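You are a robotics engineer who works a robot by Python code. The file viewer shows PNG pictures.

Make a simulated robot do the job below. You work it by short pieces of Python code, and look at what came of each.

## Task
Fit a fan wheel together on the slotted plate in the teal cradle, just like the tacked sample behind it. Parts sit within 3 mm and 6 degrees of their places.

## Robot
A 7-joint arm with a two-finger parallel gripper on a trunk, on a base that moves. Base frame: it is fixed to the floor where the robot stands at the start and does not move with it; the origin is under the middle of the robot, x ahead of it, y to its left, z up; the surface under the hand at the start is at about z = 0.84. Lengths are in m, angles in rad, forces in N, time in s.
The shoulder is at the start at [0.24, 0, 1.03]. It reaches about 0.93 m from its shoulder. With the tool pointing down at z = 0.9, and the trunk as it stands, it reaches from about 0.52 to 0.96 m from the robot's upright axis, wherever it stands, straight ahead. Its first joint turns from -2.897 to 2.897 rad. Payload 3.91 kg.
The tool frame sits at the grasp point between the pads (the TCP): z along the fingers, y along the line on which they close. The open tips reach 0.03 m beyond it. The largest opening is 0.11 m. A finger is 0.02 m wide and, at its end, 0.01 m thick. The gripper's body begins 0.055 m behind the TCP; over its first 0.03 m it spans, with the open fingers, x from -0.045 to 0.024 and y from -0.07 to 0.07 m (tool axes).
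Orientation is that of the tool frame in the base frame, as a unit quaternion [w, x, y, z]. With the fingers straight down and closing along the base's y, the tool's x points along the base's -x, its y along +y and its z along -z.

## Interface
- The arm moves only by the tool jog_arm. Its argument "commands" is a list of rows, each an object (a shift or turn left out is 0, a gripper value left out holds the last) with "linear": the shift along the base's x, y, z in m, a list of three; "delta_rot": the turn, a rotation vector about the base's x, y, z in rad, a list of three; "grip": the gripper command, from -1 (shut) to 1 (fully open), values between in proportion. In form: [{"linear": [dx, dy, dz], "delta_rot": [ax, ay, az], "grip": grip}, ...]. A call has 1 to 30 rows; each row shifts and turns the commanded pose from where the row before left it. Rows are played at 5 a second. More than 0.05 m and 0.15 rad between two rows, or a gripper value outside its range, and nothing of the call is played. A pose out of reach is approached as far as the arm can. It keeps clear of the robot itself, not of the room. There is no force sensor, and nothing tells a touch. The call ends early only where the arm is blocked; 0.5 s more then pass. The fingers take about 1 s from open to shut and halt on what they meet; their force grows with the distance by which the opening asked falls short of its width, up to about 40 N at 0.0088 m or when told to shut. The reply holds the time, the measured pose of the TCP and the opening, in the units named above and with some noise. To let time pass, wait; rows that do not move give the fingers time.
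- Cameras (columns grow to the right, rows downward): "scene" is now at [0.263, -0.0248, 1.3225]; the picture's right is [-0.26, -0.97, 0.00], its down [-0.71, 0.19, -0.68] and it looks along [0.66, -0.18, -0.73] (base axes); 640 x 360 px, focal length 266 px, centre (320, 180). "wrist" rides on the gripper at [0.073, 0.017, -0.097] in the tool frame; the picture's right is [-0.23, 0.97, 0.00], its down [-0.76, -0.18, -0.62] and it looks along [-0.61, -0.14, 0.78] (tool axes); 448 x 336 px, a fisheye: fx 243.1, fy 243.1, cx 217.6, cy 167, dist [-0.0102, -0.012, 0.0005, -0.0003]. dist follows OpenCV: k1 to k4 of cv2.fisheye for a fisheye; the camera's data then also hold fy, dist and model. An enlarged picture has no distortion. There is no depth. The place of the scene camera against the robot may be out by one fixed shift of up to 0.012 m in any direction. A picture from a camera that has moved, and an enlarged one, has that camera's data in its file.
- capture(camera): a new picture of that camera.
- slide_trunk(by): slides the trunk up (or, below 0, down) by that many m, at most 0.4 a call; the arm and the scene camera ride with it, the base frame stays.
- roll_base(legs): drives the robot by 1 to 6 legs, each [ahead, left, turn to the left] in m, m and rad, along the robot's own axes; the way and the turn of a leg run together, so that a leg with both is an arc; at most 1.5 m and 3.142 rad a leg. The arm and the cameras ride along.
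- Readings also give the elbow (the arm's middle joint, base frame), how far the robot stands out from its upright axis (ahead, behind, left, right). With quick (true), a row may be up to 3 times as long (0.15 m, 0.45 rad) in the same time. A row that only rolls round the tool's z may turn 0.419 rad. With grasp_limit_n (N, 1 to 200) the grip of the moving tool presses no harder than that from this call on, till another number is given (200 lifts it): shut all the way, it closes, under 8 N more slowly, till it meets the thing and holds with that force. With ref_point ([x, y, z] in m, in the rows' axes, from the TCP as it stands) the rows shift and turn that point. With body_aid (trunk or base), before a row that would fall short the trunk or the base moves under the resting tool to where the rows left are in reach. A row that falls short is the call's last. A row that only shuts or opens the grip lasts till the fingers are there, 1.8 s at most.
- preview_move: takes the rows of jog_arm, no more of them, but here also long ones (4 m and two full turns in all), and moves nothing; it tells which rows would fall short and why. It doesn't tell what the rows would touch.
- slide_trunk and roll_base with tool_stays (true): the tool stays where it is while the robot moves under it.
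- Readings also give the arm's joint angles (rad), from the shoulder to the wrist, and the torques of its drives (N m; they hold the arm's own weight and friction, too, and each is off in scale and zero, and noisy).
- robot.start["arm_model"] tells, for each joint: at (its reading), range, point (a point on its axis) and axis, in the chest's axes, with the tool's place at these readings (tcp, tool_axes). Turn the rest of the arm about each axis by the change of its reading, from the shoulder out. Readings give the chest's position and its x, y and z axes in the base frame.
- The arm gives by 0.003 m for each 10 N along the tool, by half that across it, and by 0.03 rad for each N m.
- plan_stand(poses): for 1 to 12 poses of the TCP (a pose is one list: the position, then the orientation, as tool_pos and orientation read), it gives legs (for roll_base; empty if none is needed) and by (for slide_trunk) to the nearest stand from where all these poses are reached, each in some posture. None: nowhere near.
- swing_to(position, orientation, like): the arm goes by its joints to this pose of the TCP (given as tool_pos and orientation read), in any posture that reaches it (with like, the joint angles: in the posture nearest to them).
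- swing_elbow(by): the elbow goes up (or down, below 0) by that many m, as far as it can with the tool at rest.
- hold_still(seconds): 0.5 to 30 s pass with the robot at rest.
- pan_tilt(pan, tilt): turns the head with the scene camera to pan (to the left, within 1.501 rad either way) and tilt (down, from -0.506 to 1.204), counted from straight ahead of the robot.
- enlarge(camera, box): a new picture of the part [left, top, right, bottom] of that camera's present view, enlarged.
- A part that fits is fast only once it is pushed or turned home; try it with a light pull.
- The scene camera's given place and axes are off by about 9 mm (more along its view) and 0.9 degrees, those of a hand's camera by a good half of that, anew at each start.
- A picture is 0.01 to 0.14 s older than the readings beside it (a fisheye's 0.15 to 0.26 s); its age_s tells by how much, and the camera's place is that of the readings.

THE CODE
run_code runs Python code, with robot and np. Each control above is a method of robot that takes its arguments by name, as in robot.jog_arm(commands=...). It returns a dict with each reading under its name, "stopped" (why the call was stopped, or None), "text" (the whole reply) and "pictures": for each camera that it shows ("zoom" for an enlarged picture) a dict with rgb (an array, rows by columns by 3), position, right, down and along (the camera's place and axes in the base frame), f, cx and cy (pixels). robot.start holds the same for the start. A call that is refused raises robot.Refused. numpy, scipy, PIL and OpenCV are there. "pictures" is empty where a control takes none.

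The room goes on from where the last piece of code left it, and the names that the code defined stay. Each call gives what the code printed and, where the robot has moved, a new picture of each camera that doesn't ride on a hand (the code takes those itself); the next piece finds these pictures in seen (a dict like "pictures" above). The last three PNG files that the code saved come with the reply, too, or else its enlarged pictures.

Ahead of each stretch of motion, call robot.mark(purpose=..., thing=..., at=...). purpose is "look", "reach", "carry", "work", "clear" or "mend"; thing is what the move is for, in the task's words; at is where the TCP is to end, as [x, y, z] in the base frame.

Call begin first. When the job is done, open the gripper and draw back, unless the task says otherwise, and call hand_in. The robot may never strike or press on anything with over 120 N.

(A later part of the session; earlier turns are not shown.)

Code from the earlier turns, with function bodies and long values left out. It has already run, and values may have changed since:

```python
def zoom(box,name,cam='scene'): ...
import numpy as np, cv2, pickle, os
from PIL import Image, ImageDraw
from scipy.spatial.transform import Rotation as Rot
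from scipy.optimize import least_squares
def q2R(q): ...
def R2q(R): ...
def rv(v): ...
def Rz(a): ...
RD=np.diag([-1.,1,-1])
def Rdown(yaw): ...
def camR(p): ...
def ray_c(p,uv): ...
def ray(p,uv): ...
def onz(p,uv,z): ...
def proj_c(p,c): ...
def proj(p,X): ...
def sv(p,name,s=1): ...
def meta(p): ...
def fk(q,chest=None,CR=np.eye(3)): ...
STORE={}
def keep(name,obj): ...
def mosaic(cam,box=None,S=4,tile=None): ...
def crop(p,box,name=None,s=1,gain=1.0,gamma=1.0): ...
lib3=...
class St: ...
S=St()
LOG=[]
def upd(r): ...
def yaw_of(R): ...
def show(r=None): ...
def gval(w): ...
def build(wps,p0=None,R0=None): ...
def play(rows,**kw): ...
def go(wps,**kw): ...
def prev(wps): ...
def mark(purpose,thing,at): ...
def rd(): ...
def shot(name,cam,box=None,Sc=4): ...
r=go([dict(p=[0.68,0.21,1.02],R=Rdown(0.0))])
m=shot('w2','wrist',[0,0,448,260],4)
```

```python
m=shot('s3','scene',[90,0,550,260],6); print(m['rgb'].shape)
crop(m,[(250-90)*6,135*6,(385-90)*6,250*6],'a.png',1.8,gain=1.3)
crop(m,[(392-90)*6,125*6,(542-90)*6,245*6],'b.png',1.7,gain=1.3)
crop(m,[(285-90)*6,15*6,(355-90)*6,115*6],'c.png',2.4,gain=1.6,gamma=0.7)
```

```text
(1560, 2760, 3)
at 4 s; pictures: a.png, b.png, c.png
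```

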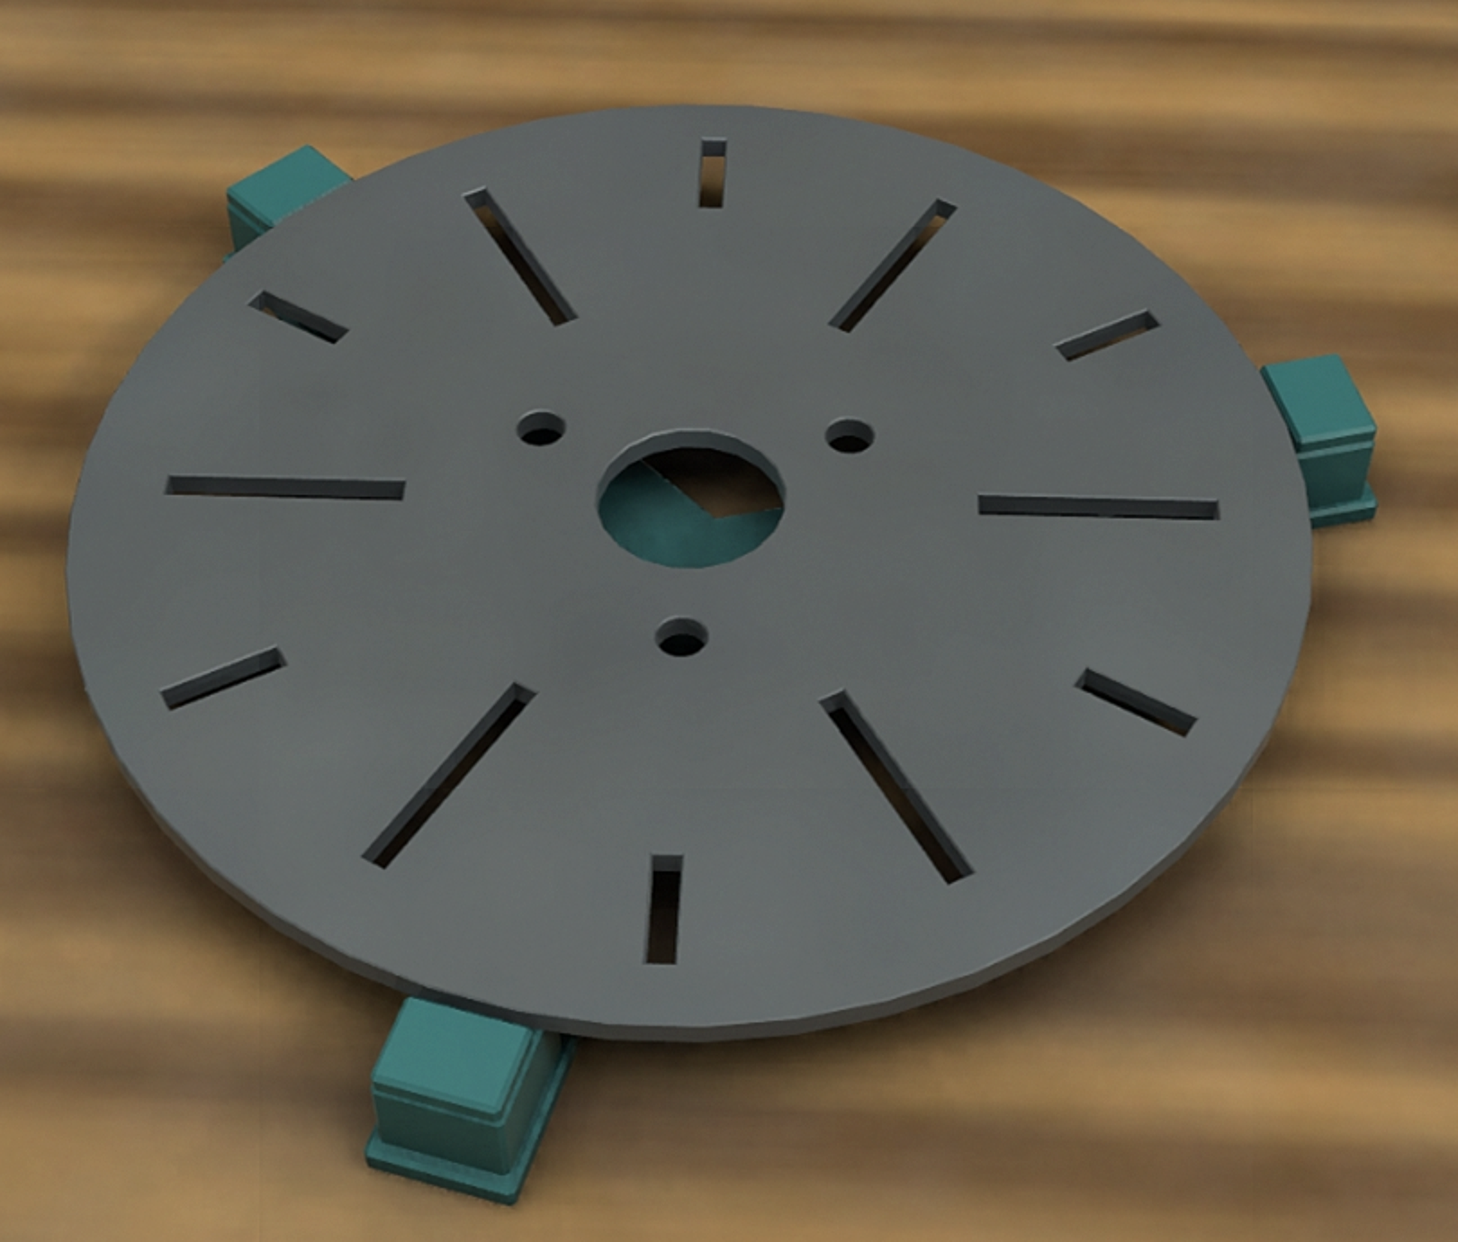

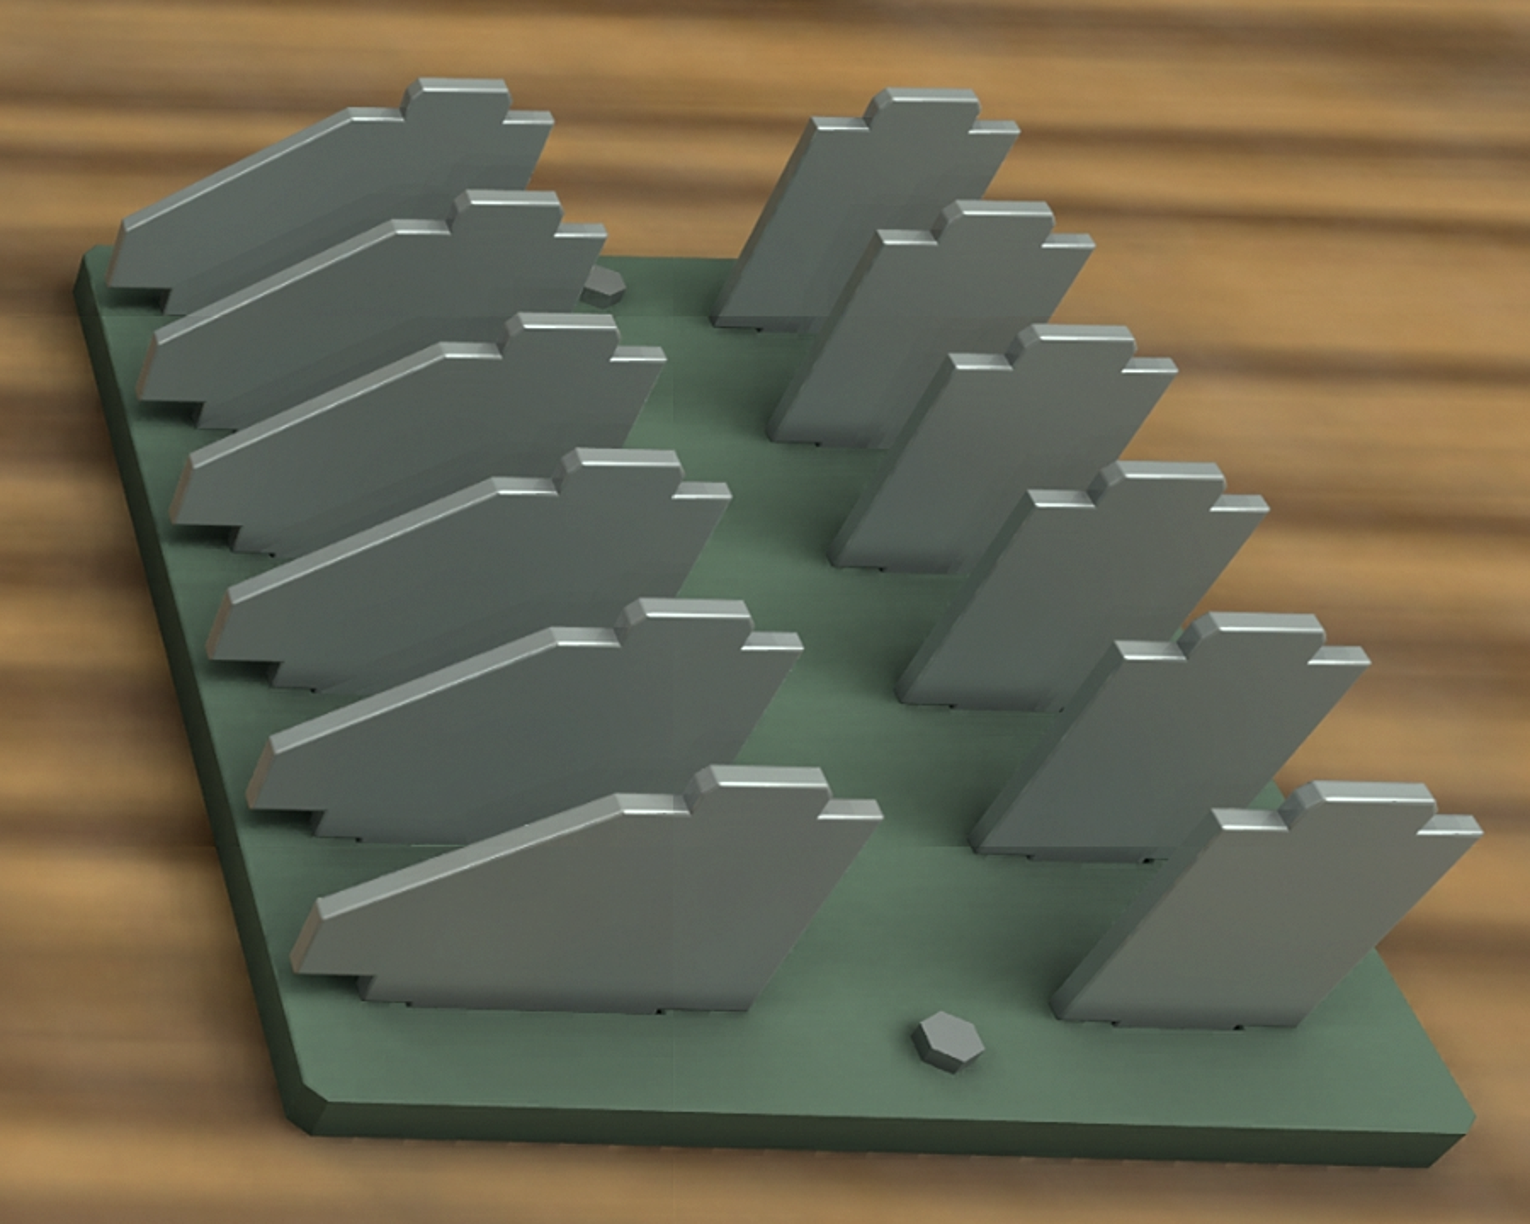

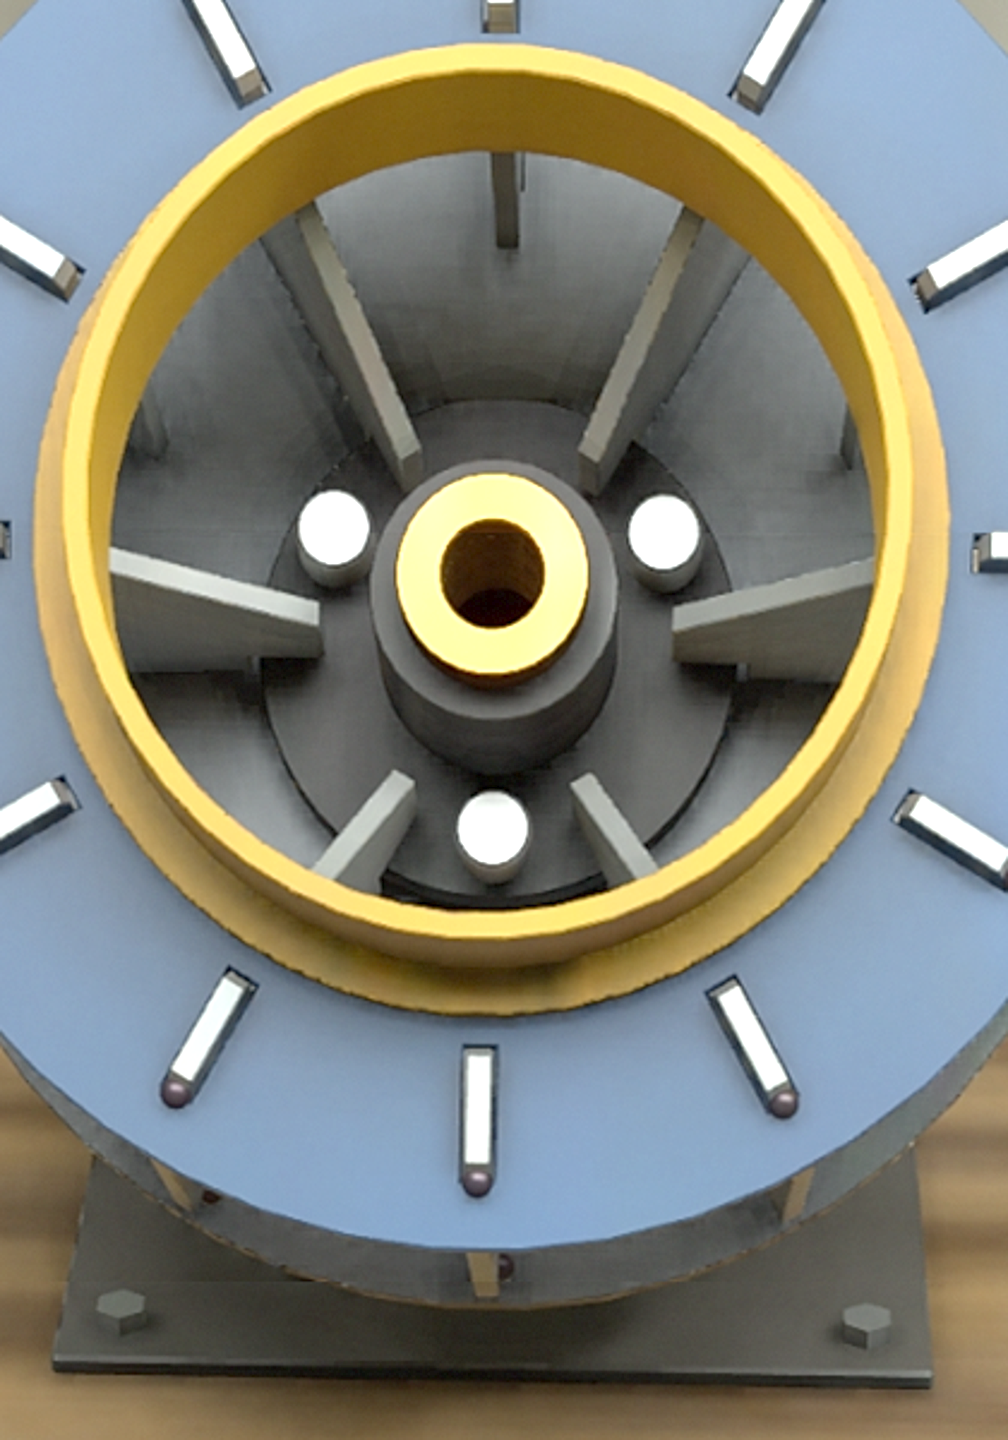

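```python
lib4=r'''
from scipy.ndimage import map_coordinates, gaussian_filter, gaussian_filter1d
_G={}
def gray(p,ch=None):
    k=(id(p['rgb']),str(ch))
    if k not in _G:
        a=p['rgb'].astype(np.float32)
        g=a.mean(2) if ch is None else a@np.array(ch,np.float32)
        if len(_G)>40: _G.clear()
        _G[k]=(gaussian_filter(g,0.8),p['rgb'])
    return _G[k][0]
def seg(a,b,n,m=0.12):
    a=np.array(a,float); b=np.array(b,float); t=np.linspace(m,1-m,n)[:,None]
    return a+(b-a)*t, np.tile((b-a)/np.linalg.norm(b-a),(n,1))
def circ(c,r,n,a0=0,a1=2*np.pi,R=None):
    t=a0+(a1-a0)*(np.arange(n)+.5)/n
    P=np.c_[r*np.cos(t),r*np.sin(t),0*t]; T=np.c_[-np.sin(t),np.cos(t),0*t]
    if R is not None: P=P@R.T; T=T@R.T
    return P+np.array(c,float),T
def cat(L):
    """L: list of (P,T,pol)"""
    return np.vstack([l[0] for l in L]),np.vstack([l[1] for l in L]),np.concatenate([np.full(len(l[0]),l[2]) for l in L])
def withpose(p,pos,R):
    o=dict(p); o['position']=pos; o['right'],o['down'],o['along']=R[:,0],R[:,1],R[:,2]; return o
def nudge(p,d):
    R=camR(p); return withpose(p,np.array(p['position'])+R@d[:3],R@rv(d[3:6]))
def find_edges(p,P,T,pol,search,ch=None,thr=1.0,mask=None,tl=2):
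    """pol=+1: brighter on the right of the tangent as seen in the picture (outside of a ccw loop seen from above)"""
    g=gray(p,ch); uv=proj(p,P); t=proj(p,P+T*1e-4)-uv; t/=np.linalg.norm(t,axis=1)[:,None]
    n=np.c_[-t[:,1],t[:,0]]
    s=np.arange(-search-2,search+2.01,0.25); prof=0
    for k in range(-tl,tl+1):
        X=uv[:,None,:]+n[:,None,:]*s[None,:,None]+t[:,None,:]*k
        prof=prof+map_coordinates(g,[X[...,1]-.5,X[...,0]-.5],order=1,mode='nearest')/(2*tl+1)
    d=gaussian_filter1d(prof,2.5,axis=1,order=1)*4
    sc=np.where(pol[:,None]==0,np.abs(d),d*pol[:,None])
    pk=(sc>=np.roll(sc,1,1))&(sc>np.roll(sc,-1,1))&(np.abs(s)[None]<=search)
    w=np.where(pk,sc*np.exp(-0.5*(s[None]/(search*0.8))**2),0)
    i=w.argmax(1); r=np.arange(len(i)); st=sc[r,i]*(w[r,i]>0)
    i=np.clip(i,1,len(s)-2); a,b,c=sc[r,i-1],sc[r,i],sc[r,i+1]
    off=s[i]+0.25*np.clip(0.5*(a-c)/np.minimum(a-2*b+c,-1e-9),-1,1)
    H,W=g.shape; ok=(st>thr)&(uv[:,0]>search+3)&(uv[:,1]>search+3)&(uv[:,0]<W-search-3)&(uv[:,1]<H-search-3)
    if mask is not None:
        ui=np.clip(uv.astype(int),0,[W-1,H-1]); ok&=mask[ui[:,1],ui[:,0]]
    return uv+n*off[:,None],n,ok,st
def efit(fn,x0,searches=(12,6,3),prior=None,thr=1.0,ch=None,xs=1e-3,verbose=True,fs=0.7):
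    """fn(x)-> list of (picture,P,T,pol[,opts])"""
    x=np.array(x0,float)
    for se in searches:
        V=fn(x); E=[]
        for v in V:
            o=v[4] if len(v)>4 else {}
            E.append(find_edges(v[0],v[1],v[2],v[3],se,o.get('ch',ch),o.get('thr',thr),o.get('mask',v[0].get('mask'))))
        def res(x,split=False):
            out=[((proj(v[0],v[1])-e[0])*e[1]).sum(1)[e[2]] for v,e in zip(fn(x),E)]
            if split: return out
            r=np.concatenate(out); f=max(fs,se/6)
            r=np.sign(r)*f*np.sqrt(np.log1p((r/f)**2))
            return r if prior is None else np.r_[r,prior(x)]
        s=least_squares(res,x,x_scale=xs,diff_step=None,method='trf'); x=s.x
    rr=res(x,True)
    if verbose: print('fit n',[len(r) for r in rr],'of',[len(e[2]) for e in E],'med px',[round(float(np.median(np.abs(r))),2) if len(r) else None for r in rr])
    efit.E=E; efit.J=s.jac; efit.rr=rr
    try: efit.sd=np.sqrt(np.diag(np.linalg.inv(s.jac.T@s.jac)))
    except Exception: efit.sd=None
    return x
def overlay(p,Ps,name=None,box=None,s=1,gain=1.3,gamma=0.8,pad=40,rad=1,cols=None):
    if isinstance(Ps,np.ndarray): Ps=[Ps]
    U=[proj(p,P) for P in Ps]; H,W=p['rgb'].shape[:2]
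    if box is None:
        A=np.vstack(U); box=[max(0,A[:,0].min()-pad),max(0,A[:,1].min()-pad),min(W,A[:,0].max()+pad),min(H,A[:,1].max()+pad)]
    box=[int(b) for b in box]
    if s is None: s=min(1500/(box[2]-box[0]),1100/(box[3]-box[1]),4)
    b=np.ascontiguousarray(crop(p,box,None,s,gain,gamma)); cols=cols or [(255,0,0),(0,255,0),(0,255,255),(255,0,255),(255,255,0)]
    sx=b.shape[1]/(box[2]-box[0]); sy=b.shape[0]/(box[3]-box[1])
    for k,u in enumerate(U):
        for a in u:
            if np.isfinite(a).all() and np.abs(a).max()<2e4: cv2.circle(b,(int(((a[0]-box[0])*sx-.5)*16),int(((a[1]-box[1])*sy-.5)*16)),int(rad*16),cols[k%len(cols)],-1,cv2.LINE_AA,4)
    if name: Image.fromarray(b).save(name)
    return b
def rect_loop(r0,r1,w,ang,z=0,nl=8,ns=2):
    R=Rz(ang); c=[R@np.array(v) for v in ([r0,-w/2,z],[r1,-w/2,z],[r1,w/2,z],[r0,w/2,z])]
    return [seg(c[0],c[1],nl)+(1,),seg(c[1],c[2],ns,.35)+(1,),seg(c[2],c[3],nl)+(1,),seg(c[3],c[0],ns,.35)+(1,)]
def plate_local(g,outer=True,holes=True,slots=range(12)):
    rL0,rL1,rS0,rS1,w,rH,hr,rC,Rp=g; L=[]
    for k in slots:
        L+=rect_loop(rL0,rL1,w,k*np.pi/6,nl=10) if k%2==0 else rect_loop(rS0,rS1,w,k*np.pi/6,nl=6)
    if holes:
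        for k in range(3):
            a=np.pi/6+k*2*np.pi/3; L.append(circ([rH*np.cos(a),rH*np.sin(a),0],hr,12)+(1,))
        L.append(circ([0,0,0],rC,24)+(1,))
    if outer: L.append(circ([0,0,0],Rp,60)+(0,))
    return cat(L)
def place(M,pos,R): return M[0]@R.T+np.array(pos),M[1]@R.T,M[2]
def triang(obs):
    A=np.zeros((3,3)); b=np.zeros(3)
    for p,uv in obs:
        d=ray(p,uv)[0]; M=np.eye(3)-np.outer(d,d); A+=M; b+=M@np.array(p['position'])
    X=np.linalg.solve(A,b)
    return X,[float(np.linalg.norm(np.cross(X-np.array(p['position']),ray(p,uv)[0]))) for p,uv in obs]
'''
open('lib4.py','w').write(lib4); exec(lib4)
s3=STORE['s3']; w0=STORE['w0']; w1=STORE['w1']; w2=STORE['w2']
A=lambda u,v:(960+u/1.8,810+v/1.8)
print(triang([(w1,(815/.9,437/.9)),(w2,(42/.9,476/.9))]))
print(triang([(w1,(815/.9,437/.9)),(s3,A(691,498))]))
print(triang([(w1,(825/.9,336/.9)),(w2,(15/.9,397/.9))]))
print(triang([(w1,(901/.9,492/.9)),(w2,(102/.9,515/.9))]))
X=onz(w1,np.array([(815,437),(825,336),(901,492),(717,480),(984,454),(1112,467),(642,429),(503,425),(843,180),(849,103),(820,61),(872,437),(841,336),(833,178),(853,180)])/.9,0.875)
for x in X: d=x-X[0]; print(x,np.hypot(d[0],d[1]).round(4),np.degrees(np.arctan2(d[1],d[0])).round(1))
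```

```text
(array([ 0.6583, -0.1131,  0.8728]), [0.00132069221692333, 0.0013206922169233476])
(array([ 0.653 , -0.1138,  0.8848]), [0.0014383541177602722, 0.0014383541177603097])
(array([ 0.6211, -0.1017,  0.8735]), [0.0016176294985348744, 0.0016176294985350158])
(array([ 0.6868, -0.0871,  0.8737]), [0.001393688332980719, 0.0013936883329806746])
[ 0.6586 -0.1133  0.875 ] 0.0 0.0
[ 0.6222 -0.102   0.875 ] 0.0381 162.8
[ 0.6876 -0.0874  0.875 ] 0.0389 41.8
[ 0.6677 -0.1513  0.875 ] 0.0391 -76.6
[ 0.6781 -0.0553  0.875 ] 0.0611 71.5
[ 0.693 -0.007  0.875] 0.1117 72.1
[ 0.6412 -0.1713  0.875 ] 0.0606 -106.7
[ 0.6262 -0.22    0.875 ] 0.1116 -106.9
[ 0.5716 -0.0854  0.875 ] 0.0913 162.2
[ 0.5477 -0.0784  0.875 ] 0.1162 162.6
[ 0.5329 -0.084   0.875 ] 0.1291 166.9
[ 0.663  -0.0938  0.875 ] 0.02 77.4
[ 0.6234 -0.0969  0.875 ] 0.0389 155.0
[ 0.5704 -0.0883  0.875 ] 0.0917 164.2
[ 0.5723 -0.0824  0.875 ] 0.0917 160.3
at 4 s; pictures: none, as the robot has not moved
```

```python
g0=np.array([0.061,0.1117,0.0913,0.1162,0.006,0.0388,0.005,0.02,0.13])
C0=np.array([0.6585,-0.1133,0.874]); phi0=np.radians(12.4)
def polymask(p,polys,s=1):
    m=np.ones(p['rgb'].shape[:2],np.uint8)
    for q in polys: cv2.fillPoly(m,[np.round(np.array(q)*s).astype(np.int32)],0)
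    return m.astype(bool)
GRIP=[np.array([(480,485),(525,580),(440,830),(1262,695),(1122,470),(1122,350),(1190,345),(1300,425),(1460,620),(1612,800),(1612,940),(170,940),(210,815),(345,600),(425,500)])/0.9/4]
def gripmask(p):
    Sx=p['f']/243.1; off=np.array([217.6-p['cx']/Sx,167-p['cy']/Sx])
    return polymask(p,[(q-off)*Sx for q in GRIP]+[(np.array([(0,240),(448,200),(448,336),(0,336)])-off)*Sx])
for p in (w0,w1,w2): p['mask']=gripmask(p)
PF={}
for n,p,dx in (('w1',w1,[0,0,0]),('s3',s3,None),('w2',w2,None),('w0',w0,None)):
    if n=='s3': c=onz(p,A(691,498),0.884)[0]
    elif n=='w2': c=onz(p,(42/.9,476/.9),0.874)[0]
    elif n=='w0': c=C0+[0.001,0,0]
    else: c=C0
    def fn(x): return [(p,)+place(plate_local(g0),c+x[:3],rv(x[3:6])@Rz(phi0))]
    if n=='w0':
        overlay(p,fn(np.zeros(6))[0][1],'c.png',s=None); continue
    x=efit(fn,np.zeros(6),(20,10,5),prior=lambda x:x/np.r_[[.005]*3,[.02]*3])
    def fn2(x): return [(p,)+place(plate_local(np.r_[g0[:8]+x[6:],g0[8]]),c+x[:3],rv(x[3:6])@Rz(phi0))]
    x=efit(fn2,np.r_[x,np.zeros(8)],(5,3,2))
    print(n,c+x[:3],np.degrees(x[3:6]),(g0[:8]+x[6:])*1e3); PF[n]=(c+x[:3],rv(x[3:6])@Rz(phi0),g0[:8]+x[6:])
    if n!='w2': overlay(p,fn2(x)[0][1],'a.png' if n=='w1' else 'b.png',s=None,rad=1.5)
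```

```text
fit n [346] of [360] med px [0.43]
fit n [346] of [360] med px [0.22]
w1 [ 0.6596 -0.1133  0.8753] [-0.1537 -0.2525  0.1396] [ 60.7607 111.2764  92.4096 117.2189   5.7851  38.5662   5.2359  19.9835]
fit n [356] of [360] med px [0.43]
fit n [354] of [360] med px [0.17]
s3 [ 0.6631 -0.1176  0.8729] [0.1778 0.4338 0.7611] [ 60.7521 110.9664  92.2959 116.8635   5.6312  38.4806   5.1036  19.8525]
fit n [235] of [360] med px [0.3]
fit n [237] of [360] med px [0.21]
w2 [ 0.6567 -0.1095  0.8754] [-0.2384 -0.1356  0.0386] [ 60.8108 110.9323  92.4202 116.9232   5.7186  38.5205   5.0911  19.8463]
at 4 s; pictures: a.png, b.png, c.png
```

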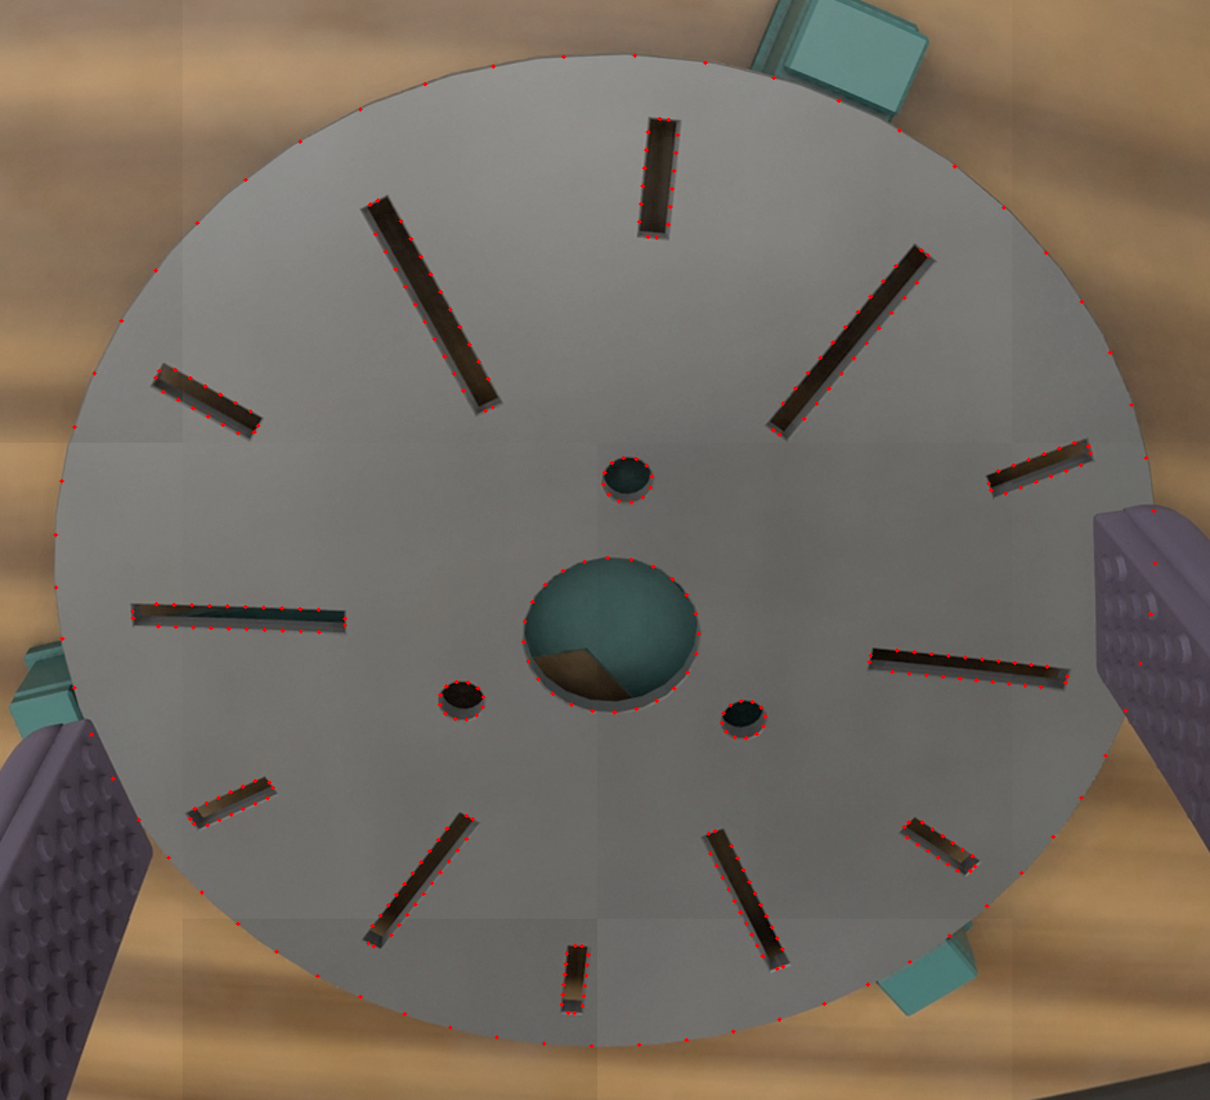

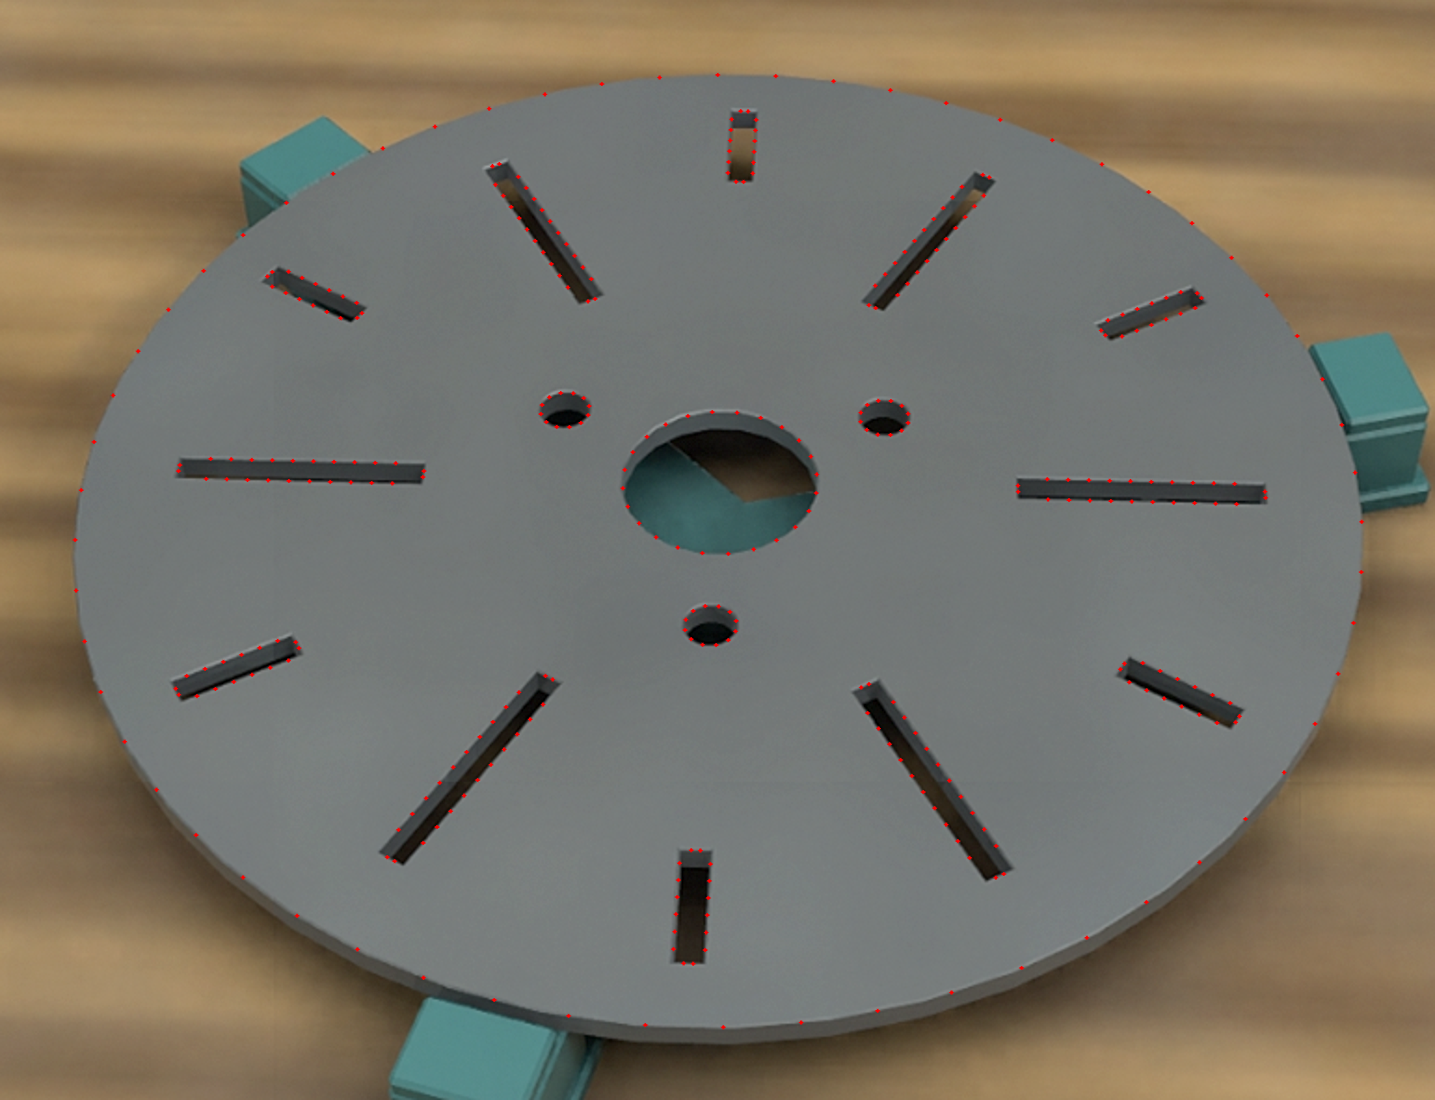

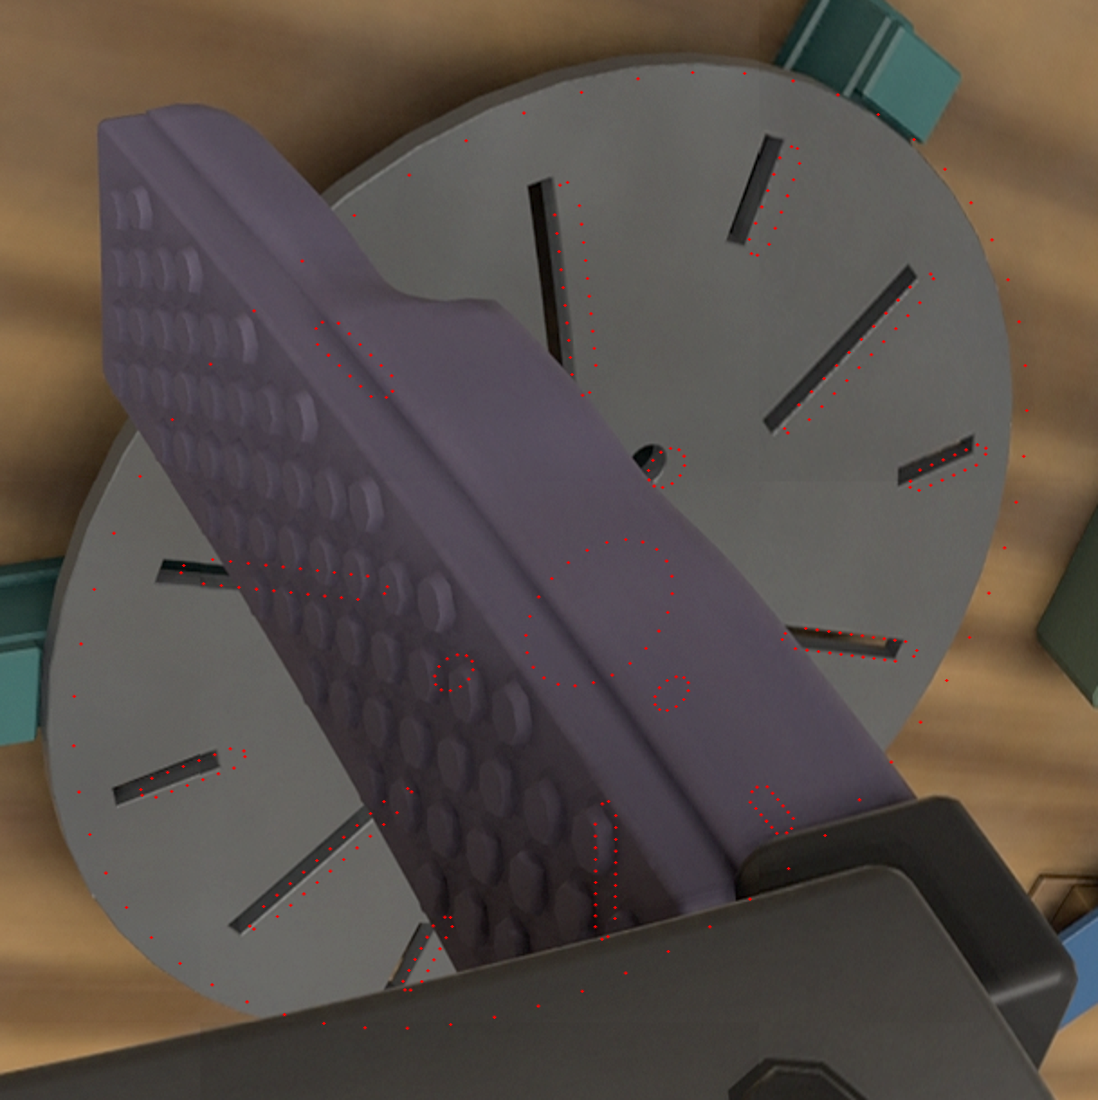

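```python
g1=np.r_[np.mean([PF[n][2] for n in PF],0),0.13]; print(g1*1e3)
p=w0; c=C0+[0.001,-0.005,0.001]
def fn(x): return [(p,)+place(plate_local(g1),c+x[:3],rv(x[3:6])@Rz(phi0))]
x=efit(fn,np.zeros(6),(15,8,4,2),prior=lambda x:x/np.r_[[.01]*3,[.02]*3]); print(c+x[:3],np.degrees(x[3:6]),efit.sd)
PF['w0']=(c+x[:3],rv(x[3:6])@Rz(phi0),g1)
overlay(p,fn(x)[0][1],'c.png',s=None)
# camera pose in plate frame
for n in ('w0','w1','w2'):
    p=STORE[n]; c,R,_=PF[n]
    print(n,'cam rel plate',(np.array(p['position'])-c),'reported',p['position'],'tool',p['rd']['tool_pos'],'fk',fk(p['rd']['joint angles'],np.array(p['rd']['chest position']))[0])
    Rt=q2R(p['rd']['orientation']); print('   mount',Rt.T@(np.array(p['position'])-p['rd']['tool_pos']),np.degrees(Rot.from_matrix(Rt.T@camR(p)).as_rotvec()))
```

```text
[ 60.7746 111.0584  92.3752 117.0018   5.7117  38.5224   5.1435  19.8941 130.    ]
fit n [163] of [360] med px [0.27]
[ 0.6568 -0.1197  0.8752] [-0.365  -0.1723  0.1546] [0.0002 0.0002 0.0002 0.0011 0.0014 0.0011]
w0 cam rel plate [-0.2999 -0.2329  0.3401] reported [ 0.3569 -0.3526  1.2153] tool [0.429, -0.371, 1.1173] fk [ 0.4288 -0.3712  1.1168]
   mount [ 0.0721  0.0184 -0.098 ] [-27.2911 -34.597   98.7596]
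w1 cam rel plate [-0.1421  0.0228  0.2716] reported [ 0.5175 -0.0905  1.1469] tool [0.5879, -0.1091, 1.0501] fk [ 0.5889 -0.11    1.0495]
   mount [ 0.0708  0.0181 -0.0966] [-27.5274 -34.5218  98.7774]
w2 cam rel plate [-0.0495  0.337   0.2421] reported [0.6072 0.2275 1.1175] tool [0.6799, 0.2086, 1.0218] fk [0.68   0.2082 1.0204]
   mount [ 0.0731  0.0184 -0.0955] [-27.5494 -34.5866  98.8234]
at 4 s; pictures: c.png
```

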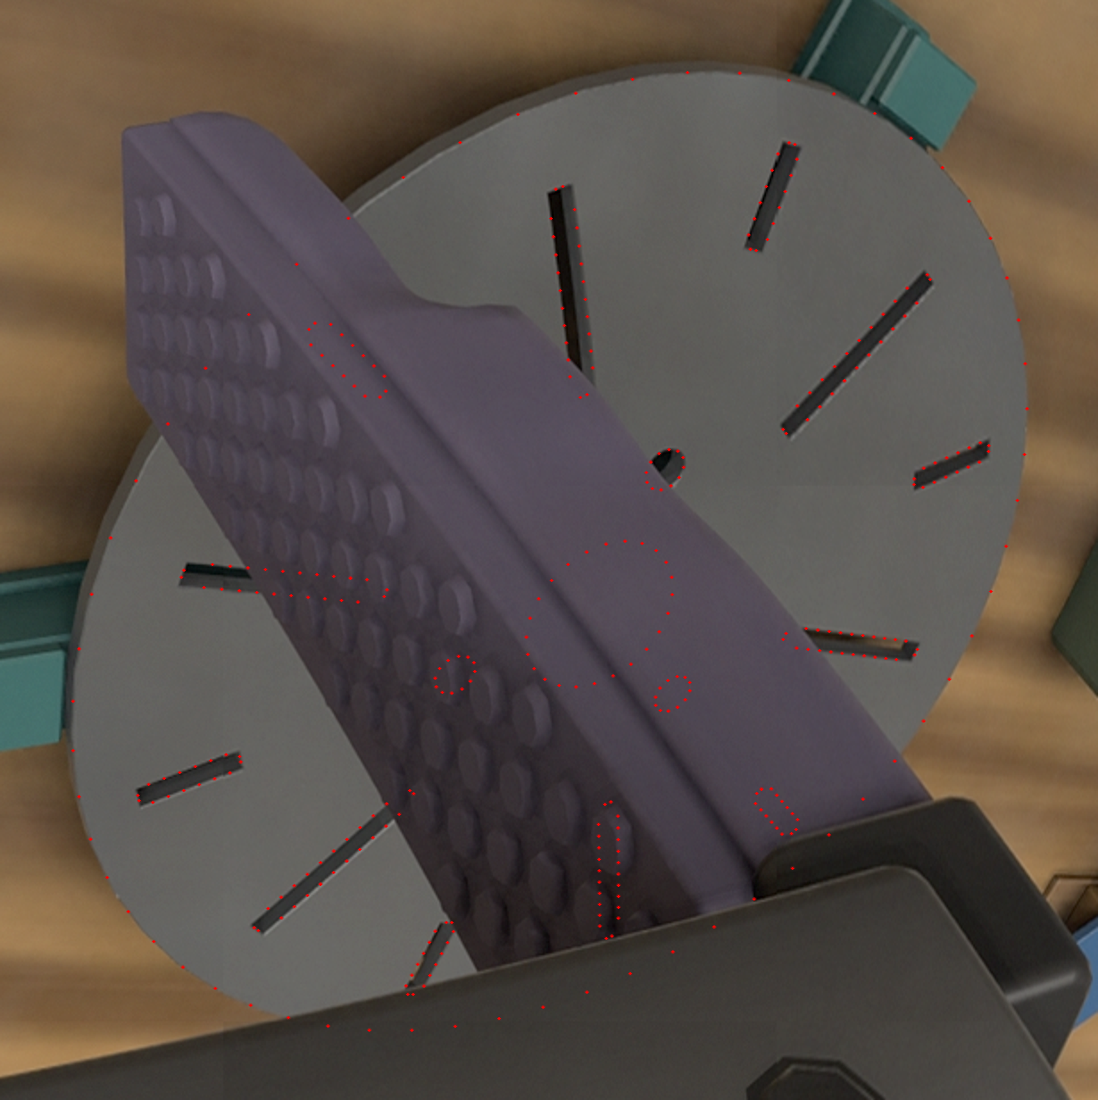

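```python
def camrel(n):
    p=STORE[n]; c,R,_=PF[n]; return R.T@(np.array(p['position'])-c), R.T@camR(p)
def res(x,names=('w0','w1','w2')):
    s=x[0]; C=x[1:4]; Rp=Rz(x[4]); out=[]
    for n in names:
        p=STORE[n]; t,R=camrel(n)
        out+=list((C+Rp@t*s-np.array(p['position']))/0.001)
        out+=list(Rot.from_matrix((Rp@R)@(camR(p)@rv(x[5:8])).T).as_rotvec()/0.003)
    return np.array(out)
s=least_squares(res,np.r_[1,C0,phi0,0,0,0]); print(s.x,np.degrees(s.x[4:])); print((res(s.x).reshape(-1,6)*[1,1,1,.172,.172,.172]))
m=shot('w2b','wrist',[100,10,380,230],6)
crop(m,[0,0,1680,1320],'a.png',0.9,gain=1.5,gamma=0.7)
crop(s3,[(100-90)*6,100*6,(240-90)*6,242*6],'b.png',1.6,gain=1.3,gamma=0.8)
crop(s3,[(425-90)*6,80*6,(500-90)*6,130*6],'c.png',3,gain=1.3,gamma=0.8)
```

```text
[ 1.0142  0.6595 -0.1127  0.8707  0.2236  0.0042  0.0061 -0.0019] [12.8133  0.2395  0.3467 -0.1114]
[[ 0.5362  0.1252 -0.2529  0.1133 -0.0137 -0.0442]
 [-1.0047 -0.4392 -0.0062 -0.0995  0.0652 -0.0281]
 [ 0.4686  0.314   0.2591 -0.0138 -0.0512  0.0725]]
at 4 s; pictures: a.png, b.png, c.png
```

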